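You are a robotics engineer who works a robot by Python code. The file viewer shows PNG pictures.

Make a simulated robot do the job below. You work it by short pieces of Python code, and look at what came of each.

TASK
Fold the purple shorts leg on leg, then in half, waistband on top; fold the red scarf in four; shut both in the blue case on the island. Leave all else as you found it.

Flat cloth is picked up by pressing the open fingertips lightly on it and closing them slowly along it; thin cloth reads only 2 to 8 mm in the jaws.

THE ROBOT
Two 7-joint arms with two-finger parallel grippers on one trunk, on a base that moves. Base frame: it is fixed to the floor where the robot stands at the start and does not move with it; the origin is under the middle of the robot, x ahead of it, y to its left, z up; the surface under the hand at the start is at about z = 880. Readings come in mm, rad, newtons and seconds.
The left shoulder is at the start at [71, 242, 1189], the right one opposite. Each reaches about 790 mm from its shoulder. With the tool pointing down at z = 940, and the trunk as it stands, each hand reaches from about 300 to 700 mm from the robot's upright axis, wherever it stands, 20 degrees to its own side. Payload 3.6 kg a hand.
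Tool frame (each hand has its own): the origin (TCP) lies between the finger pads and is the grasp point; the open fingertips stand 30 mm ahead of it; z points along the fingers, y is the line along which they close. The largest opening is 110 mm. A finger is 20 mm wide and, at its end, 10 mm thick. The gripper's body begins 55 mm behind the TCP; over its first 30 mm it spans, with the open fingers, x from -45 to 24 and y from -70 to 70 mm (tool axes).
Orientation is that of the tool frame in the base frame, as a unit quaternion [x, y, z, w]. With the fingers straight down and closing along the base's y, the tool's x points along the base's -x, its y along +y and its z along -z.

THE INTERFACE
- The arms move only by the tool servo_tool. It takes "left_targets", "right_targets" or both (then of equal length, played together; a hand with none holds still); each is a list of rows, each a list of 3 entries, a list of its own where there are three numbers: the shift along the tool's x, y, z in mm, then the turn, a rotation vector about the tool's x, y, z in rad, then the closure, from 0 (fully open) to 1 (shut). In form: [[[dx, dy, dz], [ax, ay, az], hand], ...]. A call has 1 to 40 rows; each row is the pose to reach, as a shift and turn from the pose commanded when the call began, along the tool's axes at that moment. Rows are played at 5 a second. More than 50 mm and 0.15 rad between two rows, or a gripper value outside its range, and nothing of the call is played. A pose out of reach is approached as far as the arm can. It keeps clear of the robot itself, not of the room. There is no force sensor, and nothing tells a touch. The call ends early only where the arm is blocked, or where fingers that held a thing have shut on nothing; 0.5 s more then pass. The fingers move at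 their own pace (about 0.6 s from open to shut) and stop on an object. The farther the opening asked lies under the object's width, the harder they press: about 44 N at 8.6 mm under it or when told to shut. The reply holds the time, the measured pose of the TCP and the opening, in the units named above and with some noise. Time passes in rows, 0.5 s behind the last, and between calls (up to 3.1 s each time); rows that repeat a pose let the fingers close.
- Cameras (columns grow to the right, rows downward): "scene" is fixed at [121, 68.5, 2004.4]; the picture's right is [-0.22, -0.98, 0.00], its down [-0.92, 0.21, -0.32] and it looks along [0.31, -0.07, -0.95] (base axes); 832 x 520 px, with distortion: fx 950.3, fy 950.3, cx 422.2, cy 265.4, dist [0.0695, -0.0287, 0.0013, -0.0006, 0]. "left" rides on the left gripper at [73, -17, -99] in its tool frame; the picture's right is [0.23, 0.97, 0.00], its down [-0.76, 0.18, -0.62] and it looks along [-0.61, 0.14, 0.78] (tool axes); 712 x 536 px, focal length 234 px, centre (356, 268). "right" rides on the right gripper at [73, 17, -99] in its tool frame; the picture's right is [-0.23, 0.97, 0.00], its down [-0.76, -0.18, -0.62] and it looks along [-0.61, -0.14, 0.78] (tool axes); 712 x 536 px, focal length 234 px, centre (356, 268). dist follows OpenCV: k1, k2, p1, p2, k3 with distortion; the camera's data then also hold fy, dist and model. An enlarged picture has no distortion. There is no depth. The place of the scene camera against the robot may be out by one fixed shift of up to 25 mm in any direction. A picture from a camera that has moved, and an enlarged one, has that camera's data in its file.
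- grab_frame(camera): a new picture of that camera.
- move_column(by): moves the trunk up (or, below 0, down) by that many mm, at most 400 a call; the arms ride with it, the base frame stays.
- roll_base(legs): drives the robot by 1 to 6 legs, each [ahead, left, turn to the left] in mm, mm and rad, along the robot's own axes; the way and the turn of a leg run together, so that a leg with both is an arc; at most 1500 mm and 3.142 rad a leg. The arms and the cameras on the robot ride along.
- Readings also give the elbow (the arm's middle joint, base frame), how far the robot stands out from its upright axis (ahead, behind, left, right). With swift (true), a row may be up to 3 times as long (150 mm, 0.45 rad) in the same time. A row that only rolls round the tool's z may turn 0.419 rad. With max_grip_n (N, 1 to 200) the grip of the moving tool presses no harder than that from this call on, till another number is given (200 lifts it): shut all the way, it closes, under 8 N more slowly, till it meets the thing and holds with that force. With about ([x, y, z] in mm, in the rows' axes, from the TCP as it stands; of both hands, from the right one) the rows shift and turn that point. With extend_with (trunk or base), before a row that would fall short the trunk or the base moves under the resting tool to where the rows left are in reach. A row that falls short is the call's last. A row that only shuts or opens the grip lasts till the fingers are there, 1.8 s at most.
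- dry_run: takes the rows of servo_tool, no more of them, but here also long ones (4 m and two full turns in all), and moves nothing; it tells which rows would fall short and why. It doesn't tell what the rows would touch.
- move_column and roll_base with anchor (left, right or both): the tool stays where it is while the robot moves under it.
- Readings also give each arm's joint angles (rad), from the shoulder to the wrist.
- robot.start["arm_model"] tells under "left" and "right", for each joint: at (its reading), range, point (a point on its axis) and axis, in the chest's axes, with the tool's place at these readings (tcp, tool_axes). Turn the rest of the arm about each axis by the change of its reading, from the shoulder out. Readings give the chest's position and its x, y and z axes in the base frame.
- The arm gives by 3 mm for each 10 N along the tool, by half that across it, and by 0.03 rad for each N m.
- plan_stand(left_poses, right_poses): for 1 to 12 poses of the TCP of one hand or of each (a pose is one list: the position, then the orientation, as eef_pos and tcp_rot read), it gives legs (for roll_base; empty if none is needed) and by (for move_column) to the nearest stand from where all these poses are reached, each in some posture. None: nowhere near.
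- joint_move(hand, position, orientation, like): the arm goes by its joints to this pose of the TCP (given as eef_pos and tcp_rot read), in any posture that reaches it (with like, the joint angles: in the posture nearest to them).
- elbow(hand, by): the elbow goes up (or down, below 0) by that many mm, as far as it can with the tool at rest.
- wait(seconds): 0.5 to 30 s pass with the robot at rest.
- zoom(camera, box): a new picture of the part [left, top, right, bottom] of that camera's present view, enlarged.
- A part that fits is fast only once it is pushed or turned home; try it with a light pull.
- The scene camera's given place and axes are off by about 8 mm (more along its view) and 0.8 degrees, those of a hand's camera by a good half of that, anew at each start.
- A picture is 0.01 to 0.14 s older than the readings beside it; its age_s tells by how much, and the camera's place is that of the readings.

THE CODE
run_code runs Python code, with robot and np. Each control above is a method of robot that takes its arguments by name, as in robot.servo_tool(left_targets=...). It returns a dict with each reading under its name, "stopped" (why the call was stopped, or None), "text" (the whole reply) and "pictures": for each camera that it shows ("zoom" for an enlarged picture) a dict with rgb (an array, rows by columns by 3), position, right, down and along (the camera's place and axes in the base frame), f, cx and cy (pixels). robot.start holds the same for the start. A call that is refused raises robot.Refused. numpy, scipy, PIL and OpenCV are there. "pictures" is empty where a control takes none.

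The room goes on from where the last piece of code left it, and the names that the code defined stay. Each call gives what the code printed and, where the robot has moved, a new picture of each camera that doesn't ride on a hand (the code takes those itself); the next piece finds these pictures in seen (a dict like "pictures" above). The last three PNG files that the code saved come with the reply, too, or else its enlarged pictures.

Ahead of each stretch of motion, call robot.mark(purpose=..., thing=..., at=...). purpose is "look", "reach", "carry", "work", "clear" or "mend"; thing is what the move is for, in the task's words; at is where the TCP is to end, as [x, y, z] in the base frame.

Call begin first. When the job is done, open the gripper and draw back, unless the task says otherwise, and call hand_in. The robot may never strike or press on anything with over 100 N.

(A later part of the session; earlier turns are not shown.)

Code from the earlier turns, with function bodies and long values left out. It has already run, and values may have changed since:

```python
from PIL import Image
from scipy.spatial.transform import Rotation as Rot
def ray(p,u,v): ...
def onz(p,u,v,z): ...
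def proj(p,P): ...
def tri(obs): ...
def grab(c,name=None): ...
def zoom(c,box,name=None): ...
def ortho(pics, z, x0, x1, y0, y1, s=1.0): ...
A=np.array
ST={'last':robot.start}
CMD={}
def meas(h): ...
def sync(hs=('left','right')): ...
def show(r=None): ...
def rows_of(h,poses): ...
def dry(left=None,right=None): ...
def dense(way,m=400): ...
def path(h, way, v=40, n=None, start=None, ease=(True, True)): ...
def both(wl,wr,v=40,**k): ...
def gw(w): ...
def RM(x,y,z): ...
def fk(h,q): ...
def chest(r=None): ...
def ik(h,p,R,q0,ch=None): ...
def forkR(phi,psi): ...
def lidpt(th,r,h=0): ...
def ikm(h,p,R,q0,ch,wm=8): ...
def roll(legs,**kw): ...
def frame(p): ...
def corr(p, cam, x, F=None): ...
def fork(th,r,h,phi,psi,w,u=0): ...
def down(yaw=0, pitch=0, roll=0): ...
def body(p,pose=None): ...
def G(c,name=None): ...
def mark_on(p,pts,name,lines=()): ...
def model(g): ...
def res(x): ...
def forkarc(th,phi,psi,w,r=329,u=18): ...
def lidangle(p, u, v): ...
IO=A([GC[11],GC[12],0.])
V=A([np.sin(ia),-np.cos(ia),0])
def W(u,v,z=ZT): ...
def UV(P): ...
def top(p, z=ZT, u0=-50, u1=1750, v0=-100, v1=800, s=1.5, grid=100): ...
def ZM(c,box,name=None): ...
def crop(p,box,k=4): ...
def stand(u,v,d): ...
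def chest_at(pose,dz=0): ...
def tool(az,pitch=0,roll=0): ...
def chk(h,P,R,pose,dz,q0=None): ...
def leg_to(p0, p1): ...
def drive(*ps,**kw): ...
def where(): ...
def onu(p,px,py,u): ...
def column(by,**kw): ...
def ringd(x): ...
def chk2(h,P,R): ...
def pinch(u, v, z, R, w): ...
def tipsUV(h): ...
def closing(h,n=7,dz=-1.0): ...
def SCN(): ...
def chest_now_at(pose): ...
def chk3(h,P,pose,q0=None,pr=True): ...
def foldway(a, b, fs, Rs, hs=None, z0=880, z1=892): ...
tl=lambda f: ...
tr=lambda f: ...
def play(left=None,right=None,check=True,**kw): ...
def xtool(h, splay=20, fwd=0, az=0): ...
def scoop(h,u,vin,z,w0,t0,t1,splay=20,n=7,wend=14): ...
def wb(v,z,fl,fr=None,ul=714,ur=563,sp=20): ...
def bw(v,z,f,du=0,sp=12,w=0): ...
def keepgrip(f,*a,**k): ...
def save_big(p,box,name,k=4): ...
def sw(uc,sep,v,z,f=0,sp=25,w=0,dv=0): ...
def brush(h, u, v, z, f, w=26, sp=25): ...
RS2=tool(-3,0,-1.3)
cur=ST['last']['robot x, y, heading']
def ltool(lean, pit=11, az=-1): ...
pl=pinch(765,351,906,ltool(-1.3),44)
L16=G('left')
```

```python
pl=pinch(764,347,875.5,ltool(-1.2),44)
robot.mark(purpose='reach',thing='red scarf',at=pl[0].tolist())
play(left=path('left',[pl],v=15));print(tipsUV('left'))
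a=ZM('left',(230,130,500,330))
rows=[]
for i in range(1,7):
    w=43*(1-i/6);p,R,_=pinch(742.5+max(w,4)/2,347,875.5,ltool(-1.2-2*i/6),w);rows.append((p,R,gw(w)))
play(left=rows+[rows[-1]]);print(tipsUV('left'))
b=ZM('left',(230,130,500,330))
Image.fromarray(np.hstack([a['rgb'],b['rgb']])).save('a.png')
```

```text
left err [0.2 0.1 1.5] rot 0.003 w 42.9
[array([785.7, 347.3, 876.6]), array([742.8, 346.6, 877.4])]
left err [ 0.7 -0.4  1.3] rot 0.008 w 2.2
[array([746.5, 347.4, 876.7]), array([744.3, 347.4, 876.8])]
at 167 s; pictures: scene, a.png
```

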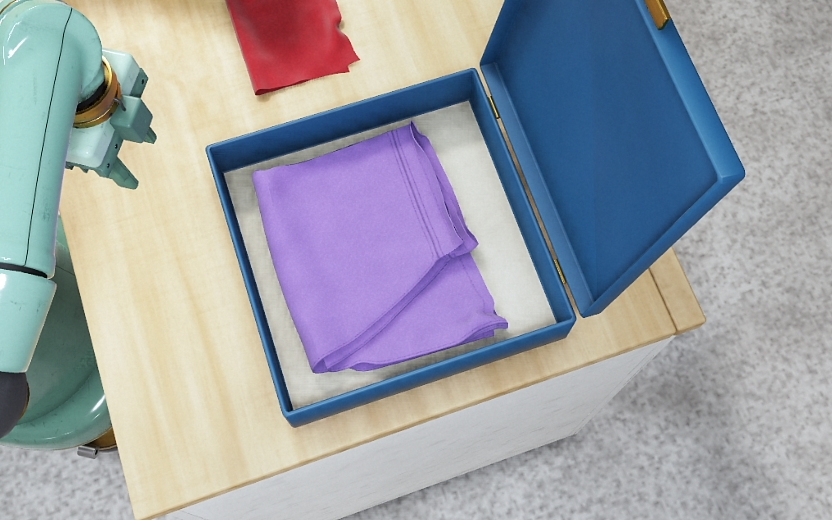

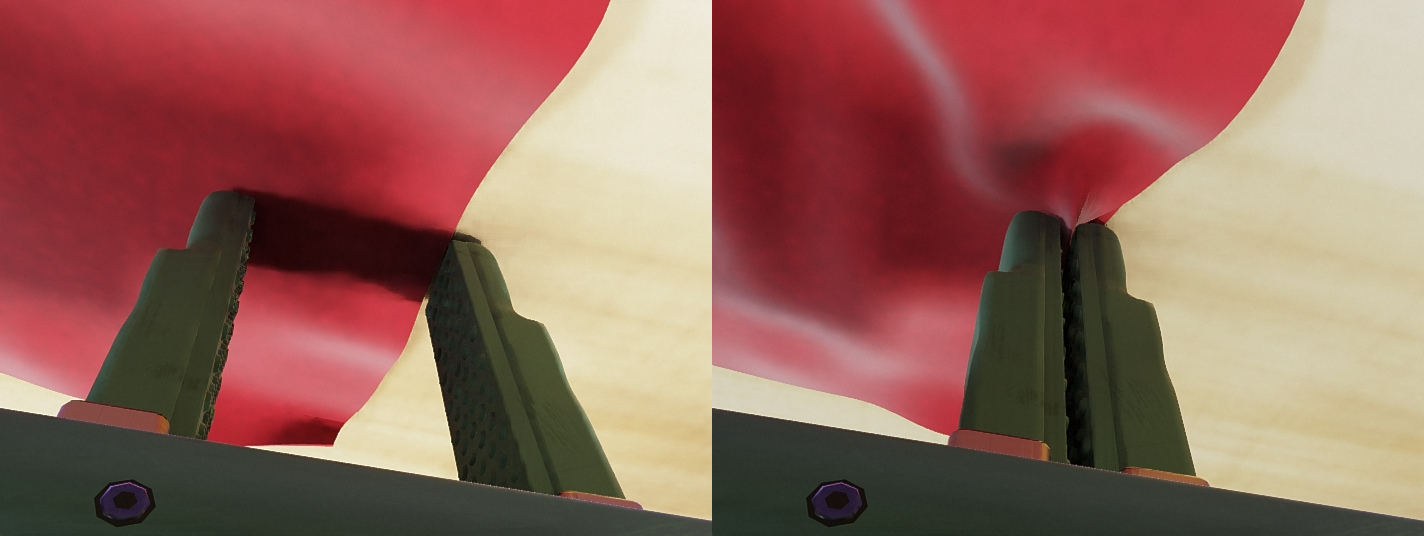

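```python
way=[pinch(738,346,905,ltool(-1),0),pinch(718,345,935,ltool(2),0)]
robot.mark(purpose='work',thing='red scarf',at=way[-1][0].tolist())
play(left=path('left',way,v=20))
L16=G('left','a');ZM('left',(200,40,560,310),'b');S6=SCN()
Image.fromarray(np.hstack([top(x,z=882,u0=440,u1=840,v0=200,v1=500,s=.6,grid=50) for x in (L16,S6)])).save('c.png')
```

```text
left err [-0.4 -0.  -0. ] rot 0.006 w 1.9
at 169 s; pictures: scene, a.png, b.png, c.png
```

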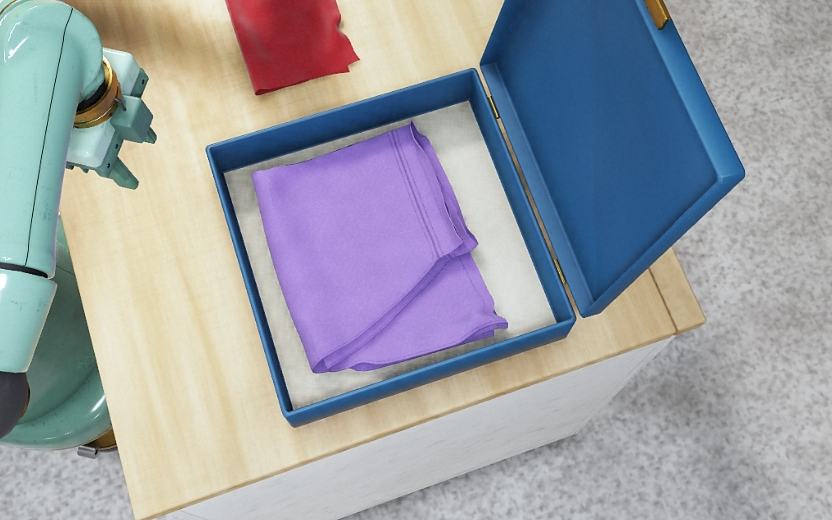

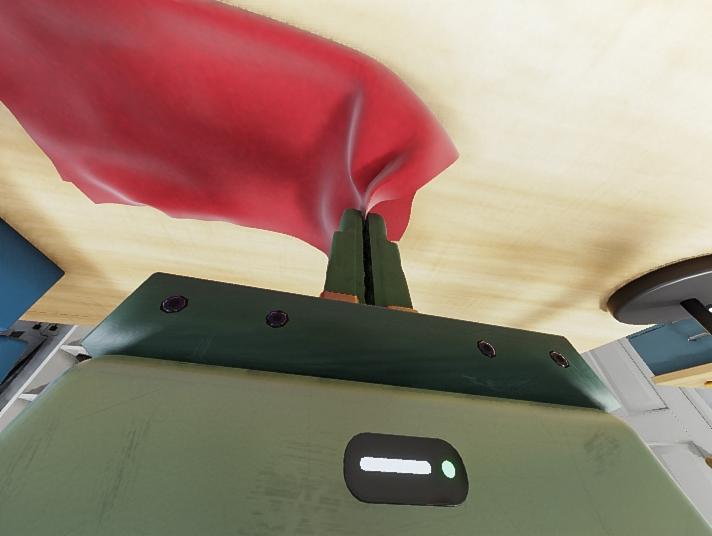

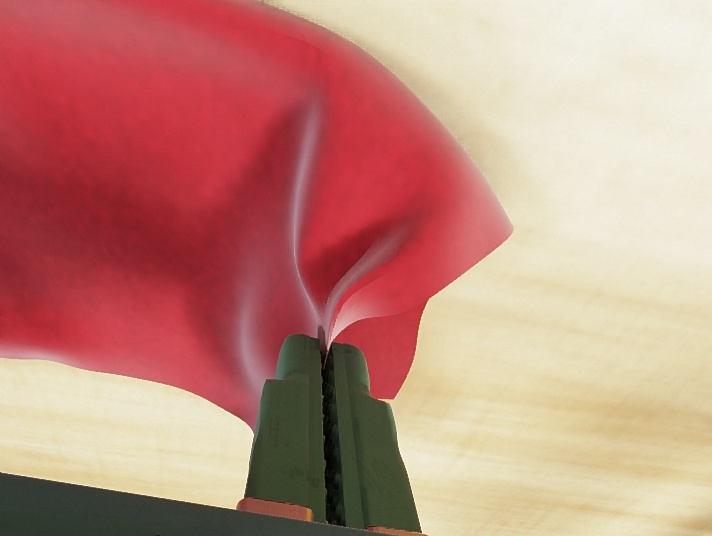

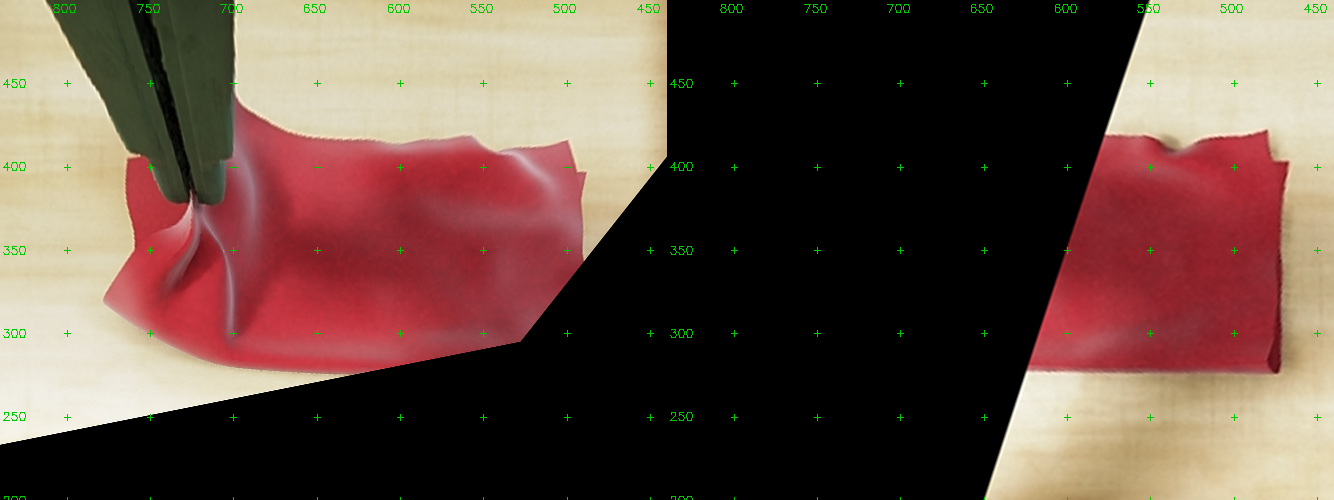

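```python
way=[pinch(740,346,905,ltool(0),0),pinch(750,346,883,ltool(0),0)]
o=pinch(768,346,886,ltool(0),44);up=pinch(772,344,915,ltool(0,8),44)
robot.mark(purpose='mend',thing='red scarf',at=o[0].tolist())
l=path('left',way,v=20);l+=path('left',[o],n=3,start=way[-1]);l+=path('left',[up],n=2,start=o)
play(left=l)
L16=G('left');ZM('left',(200,40,560,310),'a');S6=SCN()
Image.fromarray(top(L16,z=881,u0=660,u1=860,v0=260,v1=460,s=.3,grid=20)).save('b.png')
```

```text
left err [ 0.4 -0.2  0.4] rot 0.005 w 44.0
at 171 s; pictures: scene, a.png, b.png
```

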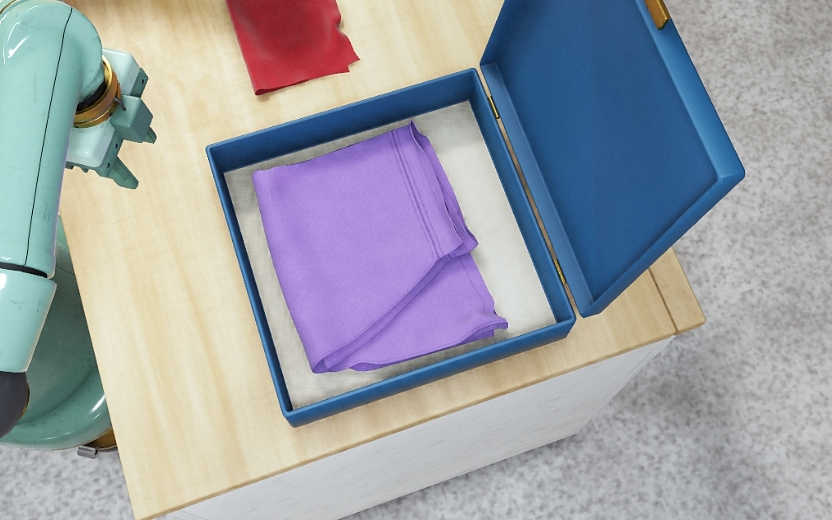

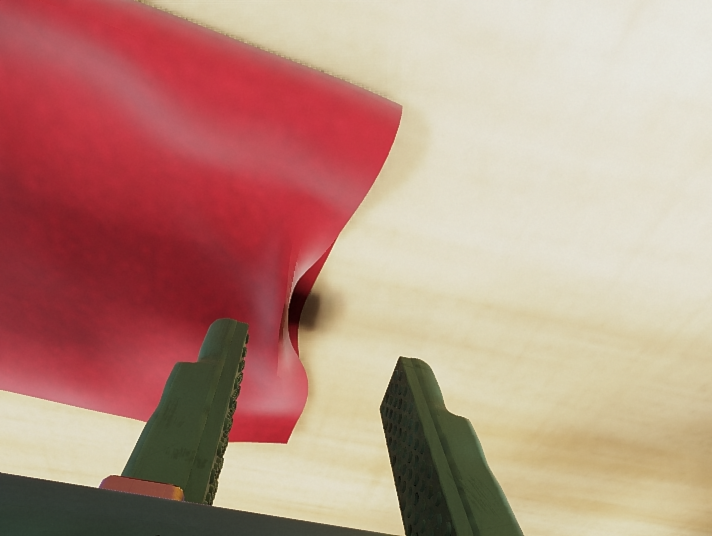

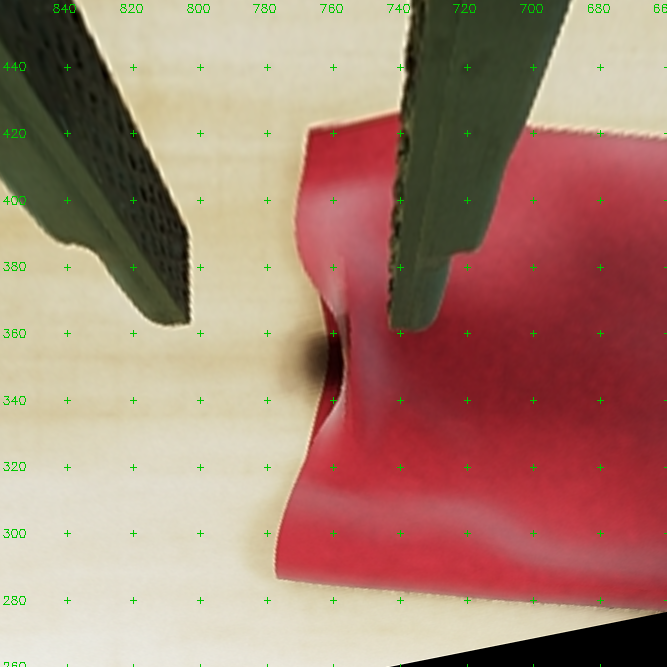

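```python
def rerr(h):
    p,R=meas(h);return np.round((CMD[h][1].inv()*R).as_rotvec()*1000,1)
for az,pit in [(6,0),(9,0),(12,0),(6,3)]:
    print(az,pit,dry(left=path('left',[pinch(742,353,900,ltool(-.5,pit,az),56),pinch(742,353,871,ltool(-.5,pit,az),56)],v=20))['text'][:120])
```

```text
6 0 every row is in reach
9 0 every row is in reach
12 0 every row is in reach
6 3 every row is in reach
at 171 s; pictures: scene
```

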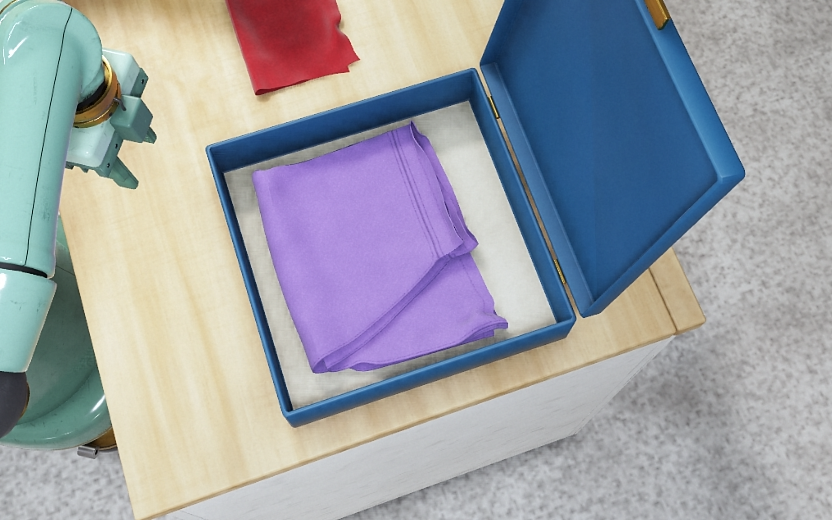

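```python
RP=ltool(-.6,0,5)
robot.mark(purpose='mend',thing='red scarf',at=W(743,353,902).tolist())
play(left=path('left',[pinch(743,353,898,RP,56)],v=20));print(tipsUV('left'),rerr('left'),ST['last']['left_joint angles'])
play(left=path('left',[pinch(743,353,872,RP,56)],v=12));print(tipsUV('left'),rerr('left'),ST['last']['left_joint angles'])
a=ZM('left',(250,160,460,300),'a')
```

```text
left err [0.1 0.  0. ] rot 0.004 w 57.0
[array([771.5, 350.6, 897.7]), array([714.7, 355.4, 898.3])] [0.8 0.3 3.5] [1.969, 0.457, -1.881, 1.077, -1.841, 1.724, -3.012]
left err [ 0.3 -0.1  4.5] rot 0.007 w 54.0
[array([770.4, 350.8, 876.4]), array([716.6, 355.3, 876.6])] [-6.1 -1.8  3.5] [1.927, 0.454, -1.883, 1.073, -1.85, 1.682, -2.991]
at 174 s; pictures: scene, a.png
```

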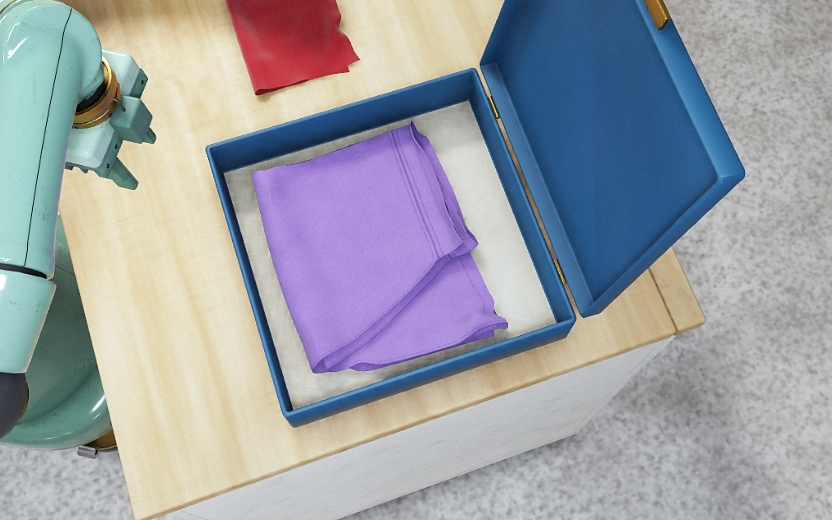

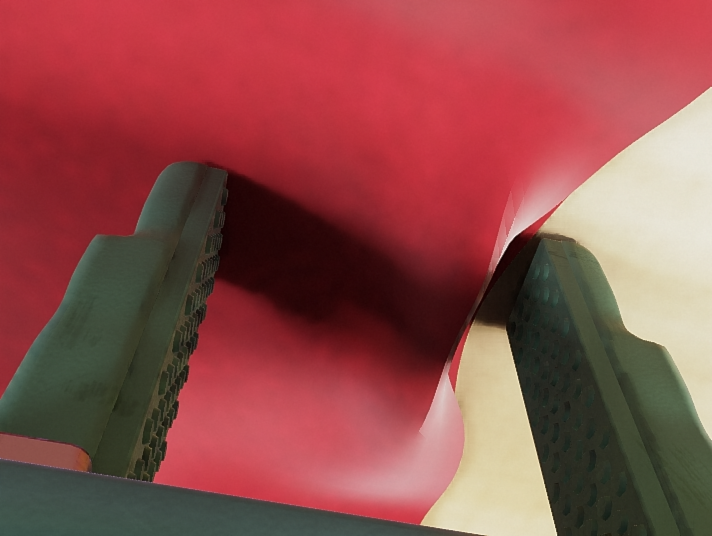

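```python
RP=ltool(-.15,0,5);ax=A([np.cos(np.radians(5)),-np.sin(np.radians(5))]);pin=A([743,353])-27*ax
rows=[]
for i in range(1,10):
    w=54*(1-i/9);c=pin+ax*(max(w,4)/2+1.0);p,R,_=pinch(c[0],c[1],872,RP,w);rows.append((p,R,gw(w)))
play(left=rows+[rows[-1]]);print(tipsUV('left'),rerr('left'))
b=ZM('left',(230,110,500,310),'a')
```

```text
left err [ 0.9 -0.1  4.2] rot 0.006 w 3.0
[array([721.4, 355. , 876.2]), array([718.4, 355.3, 876.2])] [-0.7 -4.3  3.5]
at 177 s; pictures: scene, a.png
```

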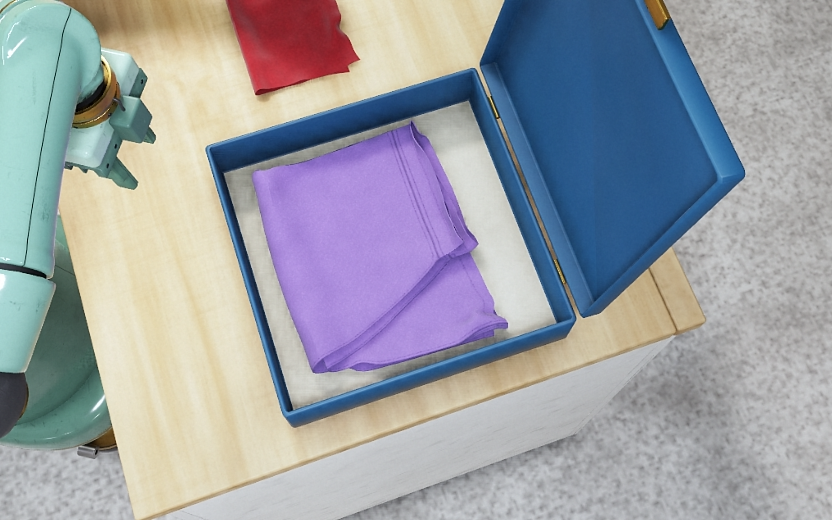

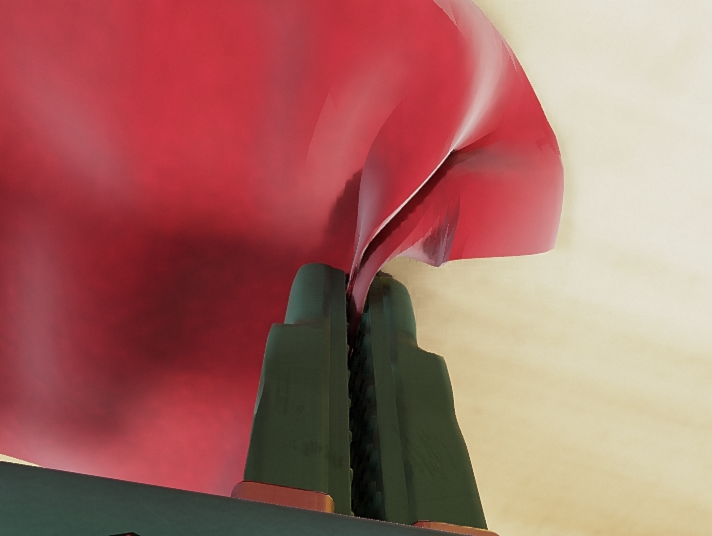

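```python
way=[pinch(712,352,905,ltool(0,3,5),0),pinch(690,349,938,ltool(2,6,4),0),pinch(655,346,962,ltool(6,8,3),0)]
robot.mark(purpose='work',thing='red scarf',at=way[-1][0].tolist())
play(left=path('left',way,v=22))
L16=G('left','a');ZM('left',(160,40,540,320),'b');S6=SCN()
Image.fromarray(np.hstack([top(x,z=880,u0=440,u1=840,v0=200,v1=500,s=.6,grid=50) for x in (L16,S6)])).save('c.png')
```

```text
left err [ 0.1  0.4 -0.3] rot 0.004 w 3.0
at 179 s; pictures: scene, a.png, b.png, c.png
```

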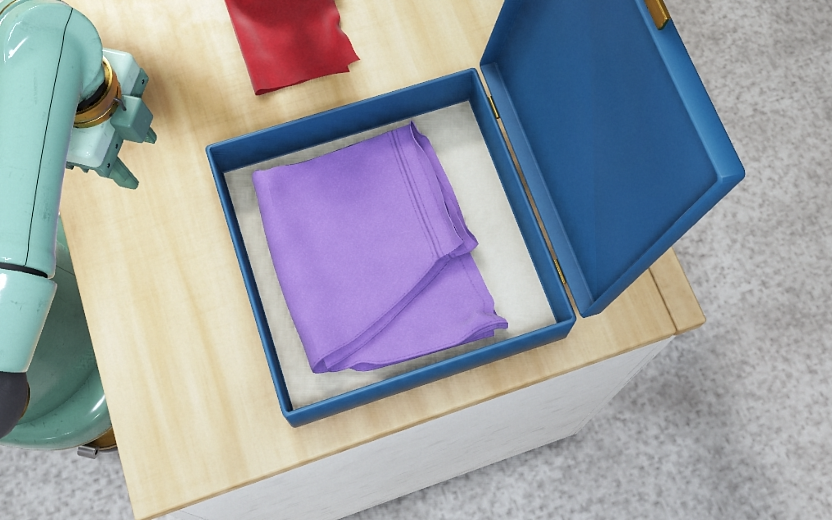

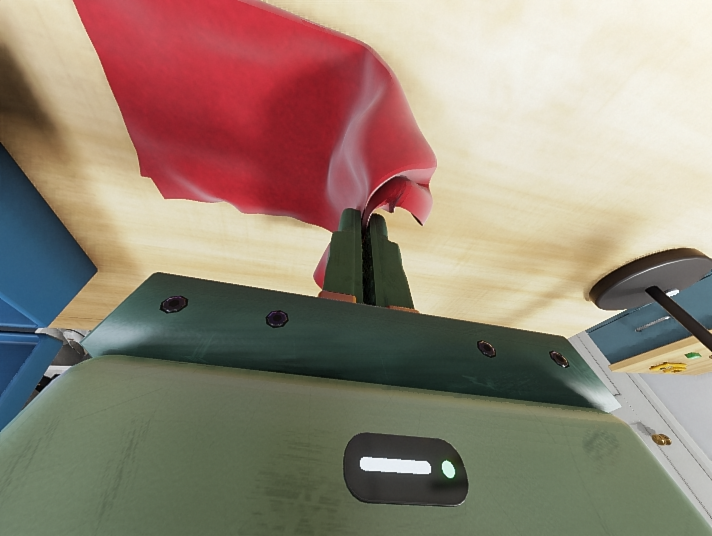

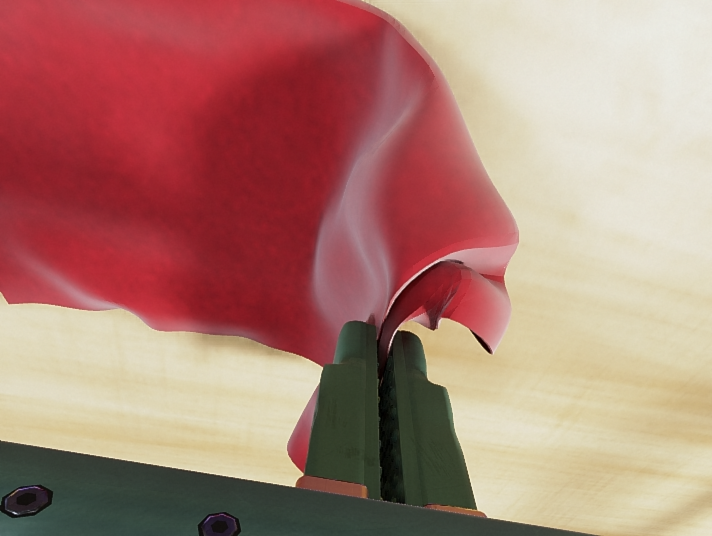

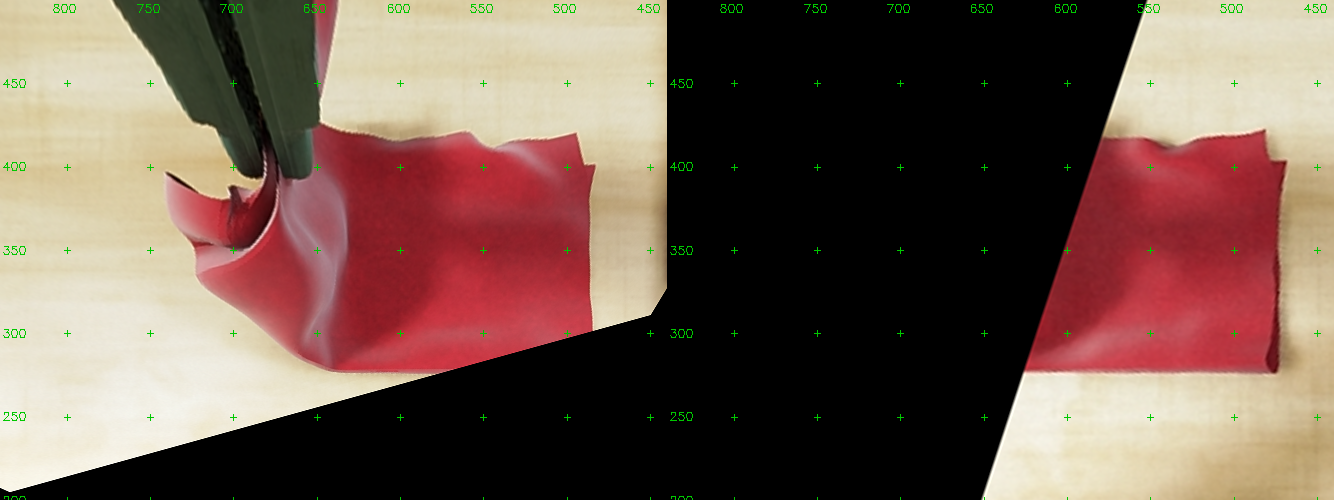

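```python
way=[pinch(615,341,962,ltool(11,10,2),0),pinch(572,338,935,ltool(16,12,0),0),pinch(538,336,897,ltool(19,13,-2),0)]
robot.mark(purpose='work',thing='red scarf',at=way[-1][0].tolist())
play(left=path('left',way,v=22));print(tipsUV('left'))
L16=G('left','a');ZM('left',(200,60,600,360),'b');S6=SCN()
Image.fromarray(np.hstack([top(x,z=882,u0=440,u1=840,v0=200,v1=500,s=.6,grid=50) for x in (L16,S6)])).save('c.png')
```

```text
left err [-0.1  0.4 -0.7] rot 0.003 w 3.0
[array([539.3, 335.7, 896.7]), array([536.5, 335.6, 895.8])]
at 181 s; pictures: scene, a.png, b.png, c.png
```

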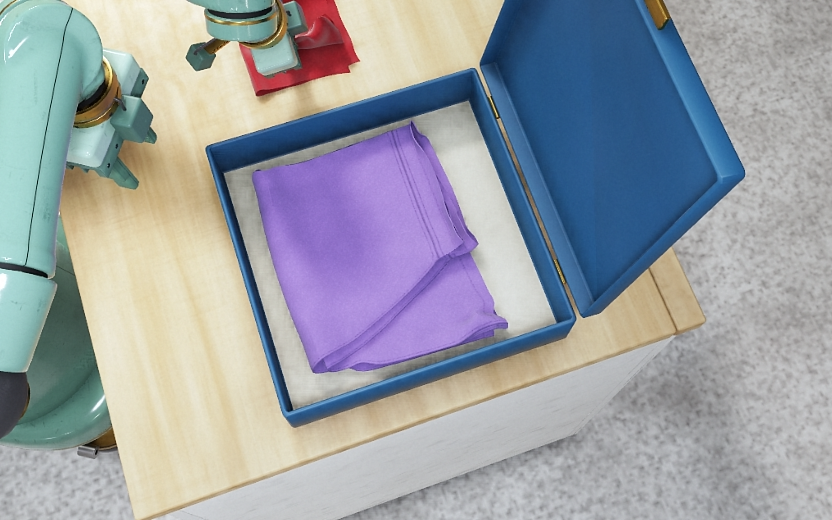

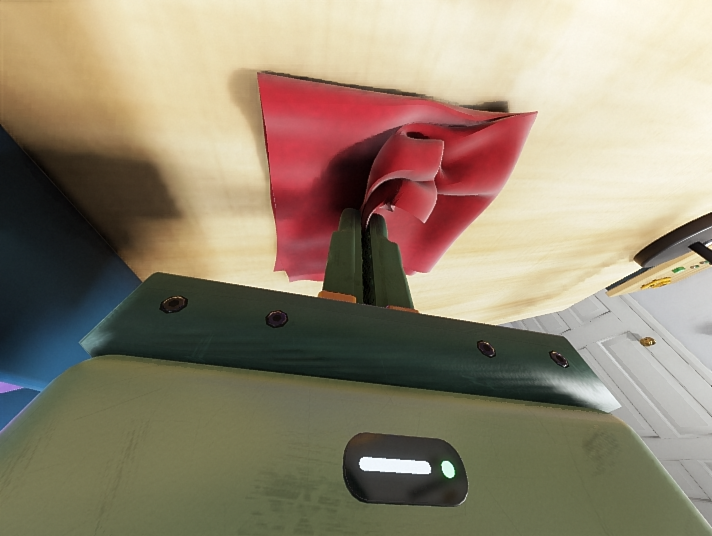

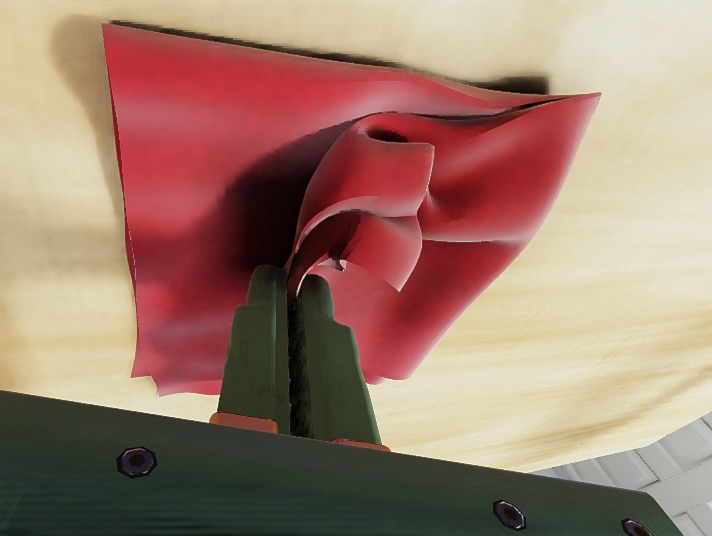

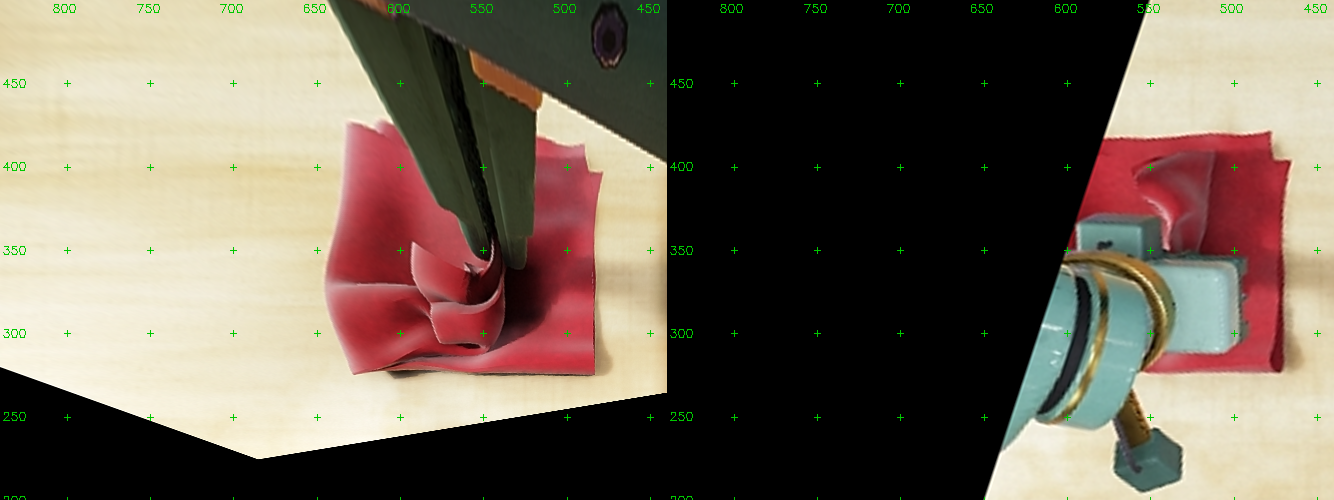

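```python
d0=pinch(528,336,888,ltool(14,13,-2),0);o=pinch(508,336,889,ltool(2,13,-2),44)
robot.mark(purpose='work',thing='red scarf',at=o[0].tolist())
l=path('left',[d0],n=2);l+=path('left',[o],n=4,start=d0)
play(left=l);print(tipsUV('left'))
L16=G('left','a');ZM('left',(200,60,600,360),'b');S6=SCN()
Image.fromarray(np.hstack([top(x,z=882,u0=400,u1=740,v0=200,v1=500,s=.5,grid=50) for x in (L16,S6)])).save('c.png')
```

```text
left err [-0.1  0.  -0.2] rot 0.002 w 44.4
[array([530.1, 336.7, 889.6]), array([485.8, 335.1, 888. ])]
at 183 s; pictures: scene, a.png, b.png, c.png
```

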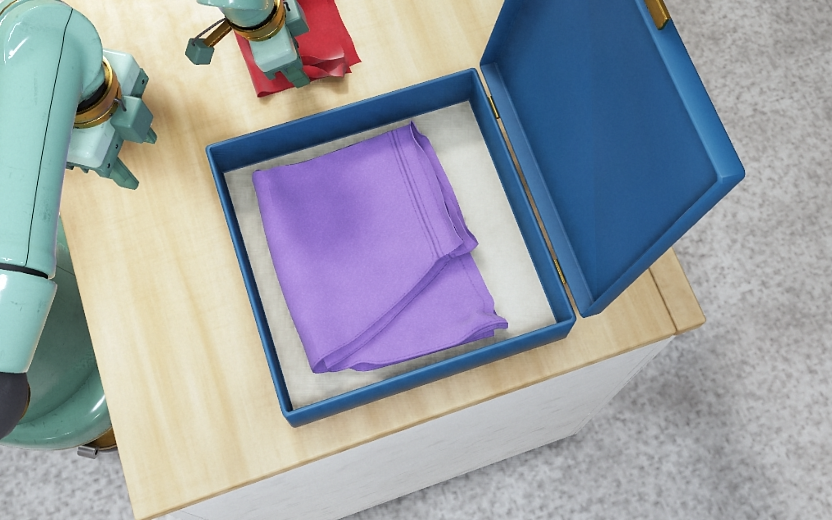

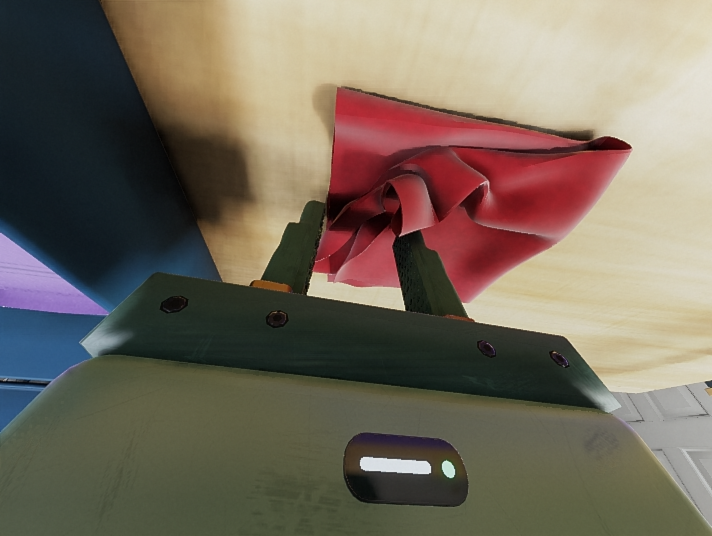

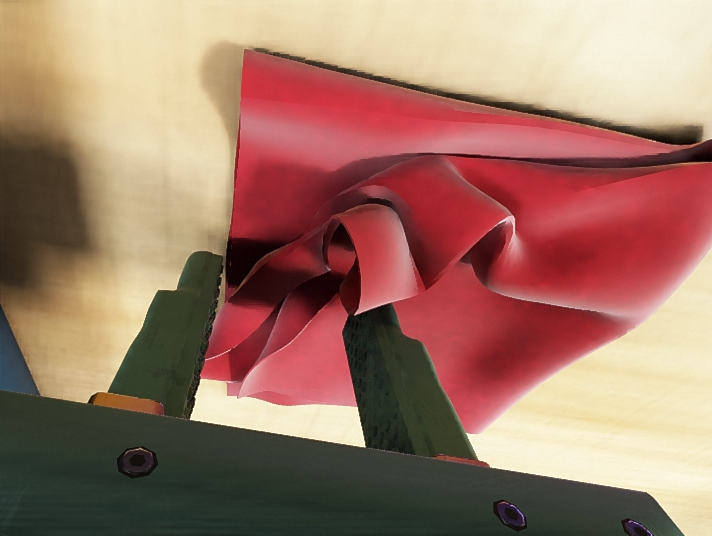

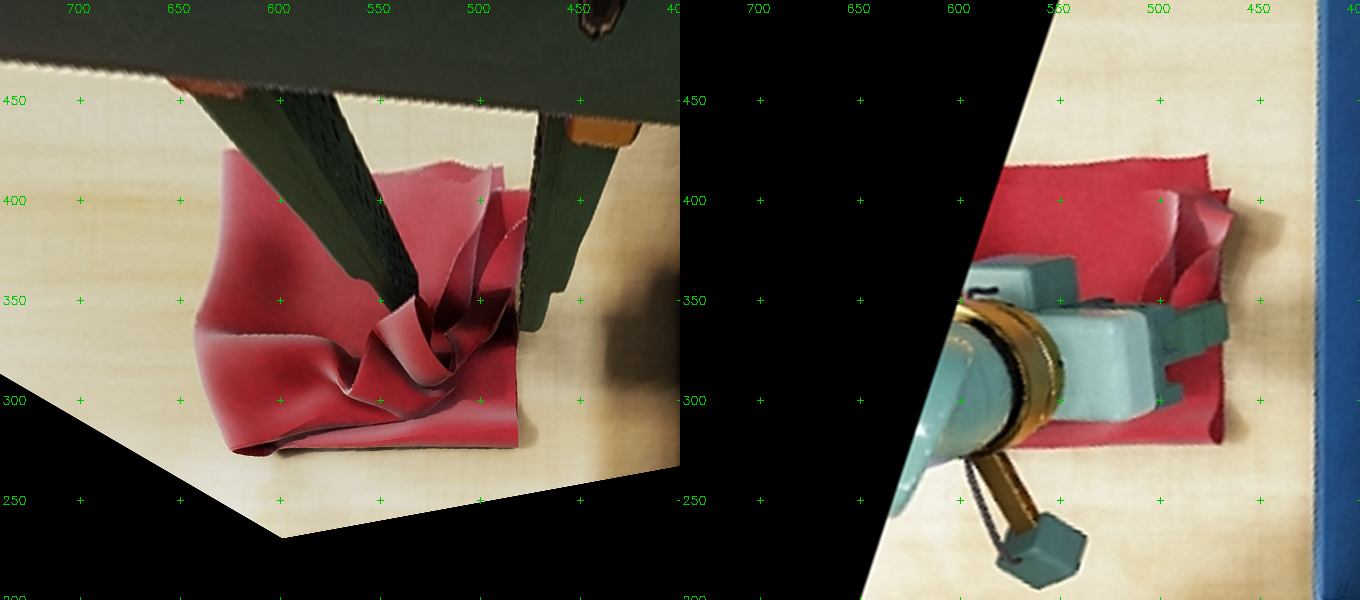

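```python
way=[pinch(488,308,889,ltool(0,11,-2),44),pinch(462,268,889,ltool(-2,9,-2),44)]
robot.mark(purpose='work',thing='red scarf',at=way[-1][0].tolist())
l=path('left',way,v=15);up=pinch(475,275,965,ltool(-2,8,-2),44);l+=path('left',[up],n=3,start=way[-1])
play(left=l);print(tipsUV('left'))
L16=G('left','a');ZM('left',(240,100,640,400),'b');S6=SCN()
Image.fromarray(np.hstack([top(x,z=882,u0=400,u1=740,v0=200,v1=500,s=.5,grid=50) for x in (L16,S6)])).save('c.png')
```

```text
left err [-0.5  0.1  0.4] rot 0.006 w 44.4
[array([496.7, 275.8, 964.5]), array([452.3, 274. , 966.1])]
at 185 s; pictures: scene, a.png, b.png, c.png
```

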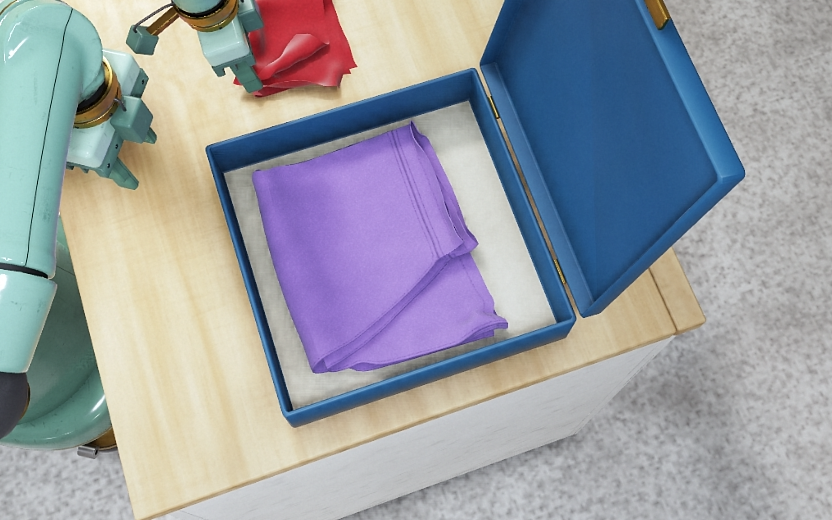

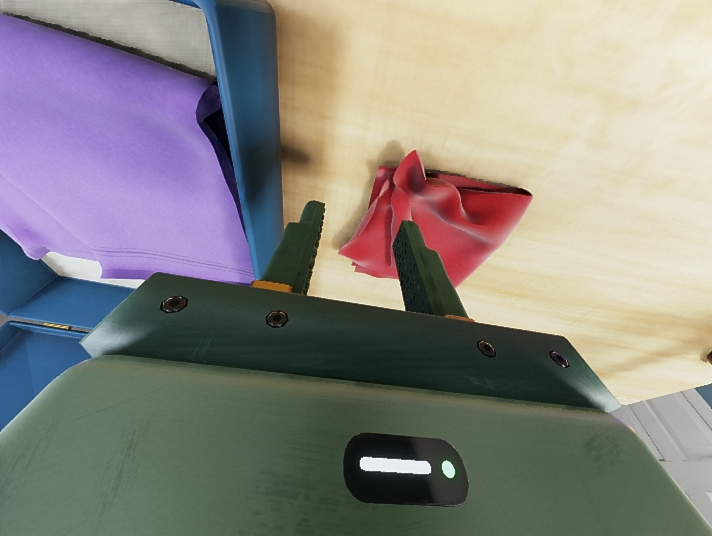

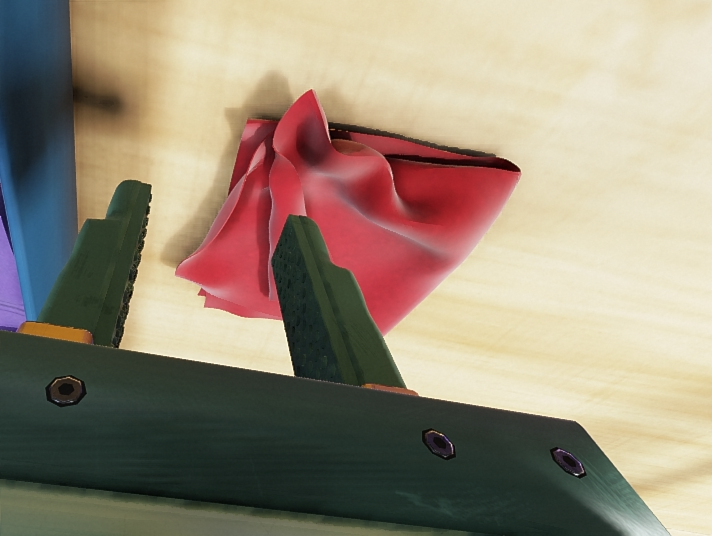

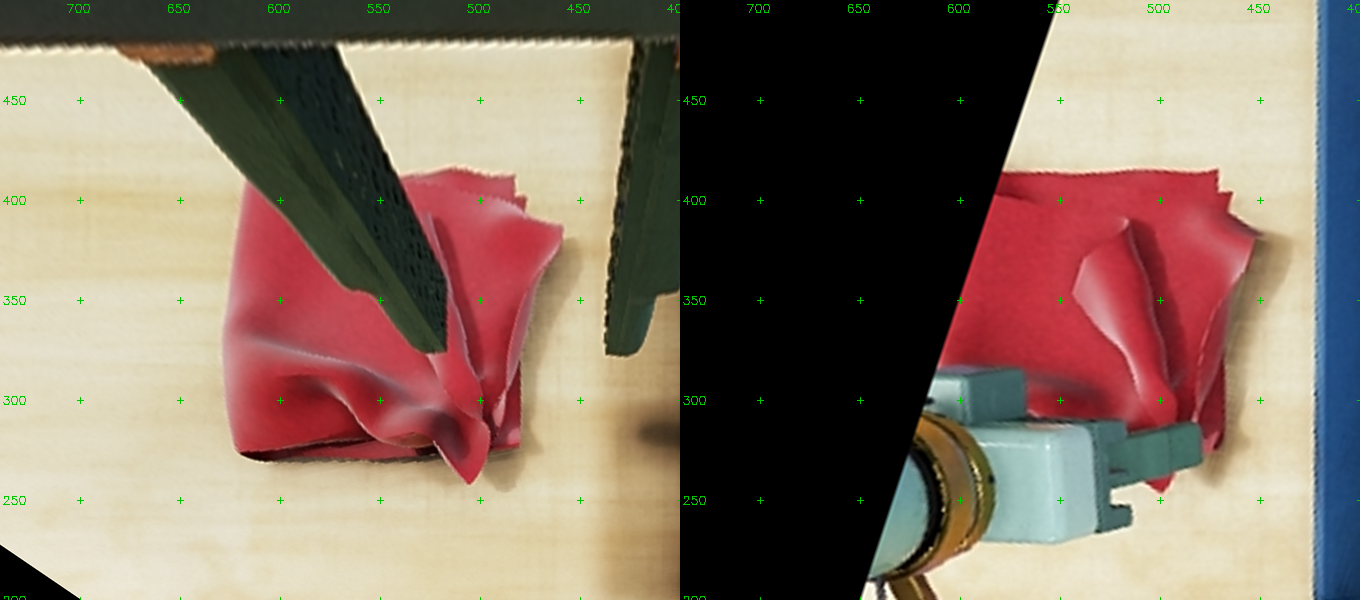

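```python
Z20=ZM('scene',(230,0,380,110),'a');Z21=ZM('left',(330,135,470,295),'b')
for uv in [(283,63),(293,36),(311,36),(329,44),(300,52)]: print(uv,UV(onz(S6,*uv,890)))
```

```text
(283, 63) [502.1 323.8 890. ]
(293, 36) [536.8 348.1 890. ]
(311, 36) [529.2 370.7 890. ]
(329, 44) [510.1 389.7 890. ]
(300, 52) [510.8 349.8 890. ]
at 185 s; pictures: a.png, b.png
```

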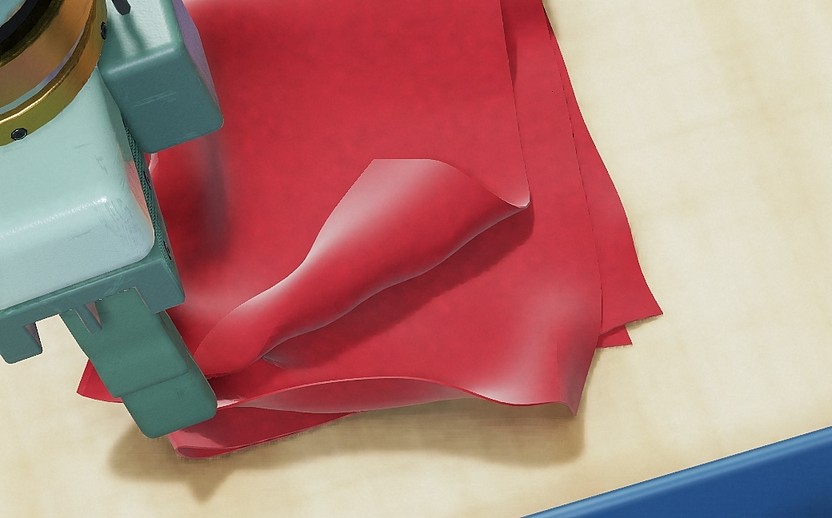

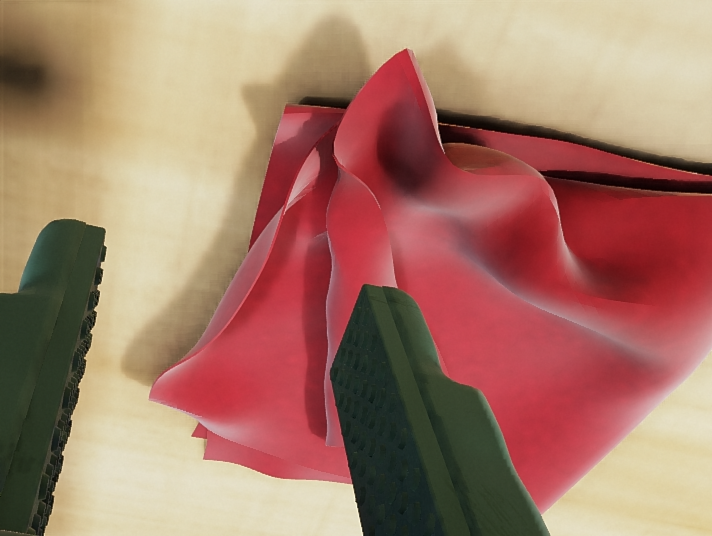

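```python
Rb=ltool(-4,10,-8)
s0=pinch(588,328,884,Rb,30);s1=pinch(530,356,881.5,Rb,30);s2=pinch(455,392,882,ltool(-8,14,-8),30);up=pinch(470,375,960,ltool(-6,12,-4),40)
robot.mark(purpose='work',thing='red scarf',at=s2[0].tolist())
l=path('left',[pinch(570,305,950,Rb,32),s0],v=34);l+=path('left',[s1,s2],v=16,start=s0);l+=path('left',[up],n=3,start=s2)
play(left=l);print(tipsUV('left'))
L16=G('left','a');ZM('scene',(220,0,380,110),'b');S6=SCN()
Image.fromarray(np.hstack([top(x,z=882,u0=400,u1=740,v0=200,v1=500,s=.5,grid=50) for x in (L16,S6)])).save('c.png')
```

```text
Traceback (most recent call last):
  File "code87", line 6, in <module>
    play(left=l);print(tipsUV('left'))
    ~~~~^^^^^^^^
  File "code36", line 9, in play
    if 'every row is in reach' not in t: raise RuntimeError('not played: '+t)
                                         ^^^^^^^^^^^^^^^^^^^^^^^^^^^^^^^^^^^^
RuntimeError: not played: left hand would fall short: row 20 (row 20: joint 7 at its end (1 is at the shoulder); short by 6.0 mm and 0.0 rad; another posture of the arm reaches the last pose; with extend_with the robot looks for a place from which the rows are in reach)
at 185 s; pictures: scene
```

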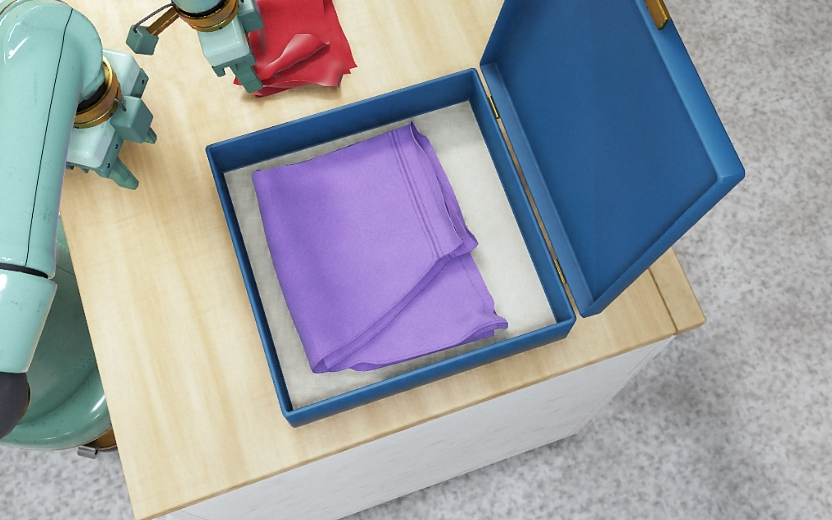

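```python
Rb=ltool(-4,12,-2)
s0=pinch(588,328,884,Rb,30);s1=pinch(530,356,881.5,Rb,30);s2=pinch(455,390,882,ltool(-10,18,-2),30)
ups=[pinch(462,380,925,ltool(-9,18,0),34),pinch(560,320,975,ltool(-3,10,2),46)]
robot.mark(purpose='work',thing='red scarf',at=s2[0].tolist())
l=path('left',[pinch(570,305,950,Rb,32),s0],v=34);l+=path('left',[s1,s2],v=16,start=s0);l+=path('left',ups,v=38,start=s2)
play(left=l);print(tipsUV('left'))
L16=G('left','a');ZM('scene',(220,0,380,110),'b');S6=SCN()
Image.fromarray(np.hstack([top(x,z=882,u0=400,u1=740,v0=200,v1=500,s=.5,grid=50) for x in (L16,S6)])).save('c.png')
```

```text
left err [-0.9  0.7 -0.2] rot 0.005 w 46.2
[array([582.4, 318.5, 973.7]), array([536.3, 319.9, 976. ])]
at 191 s; pictures: scene, a.png, b.png, c.png
```

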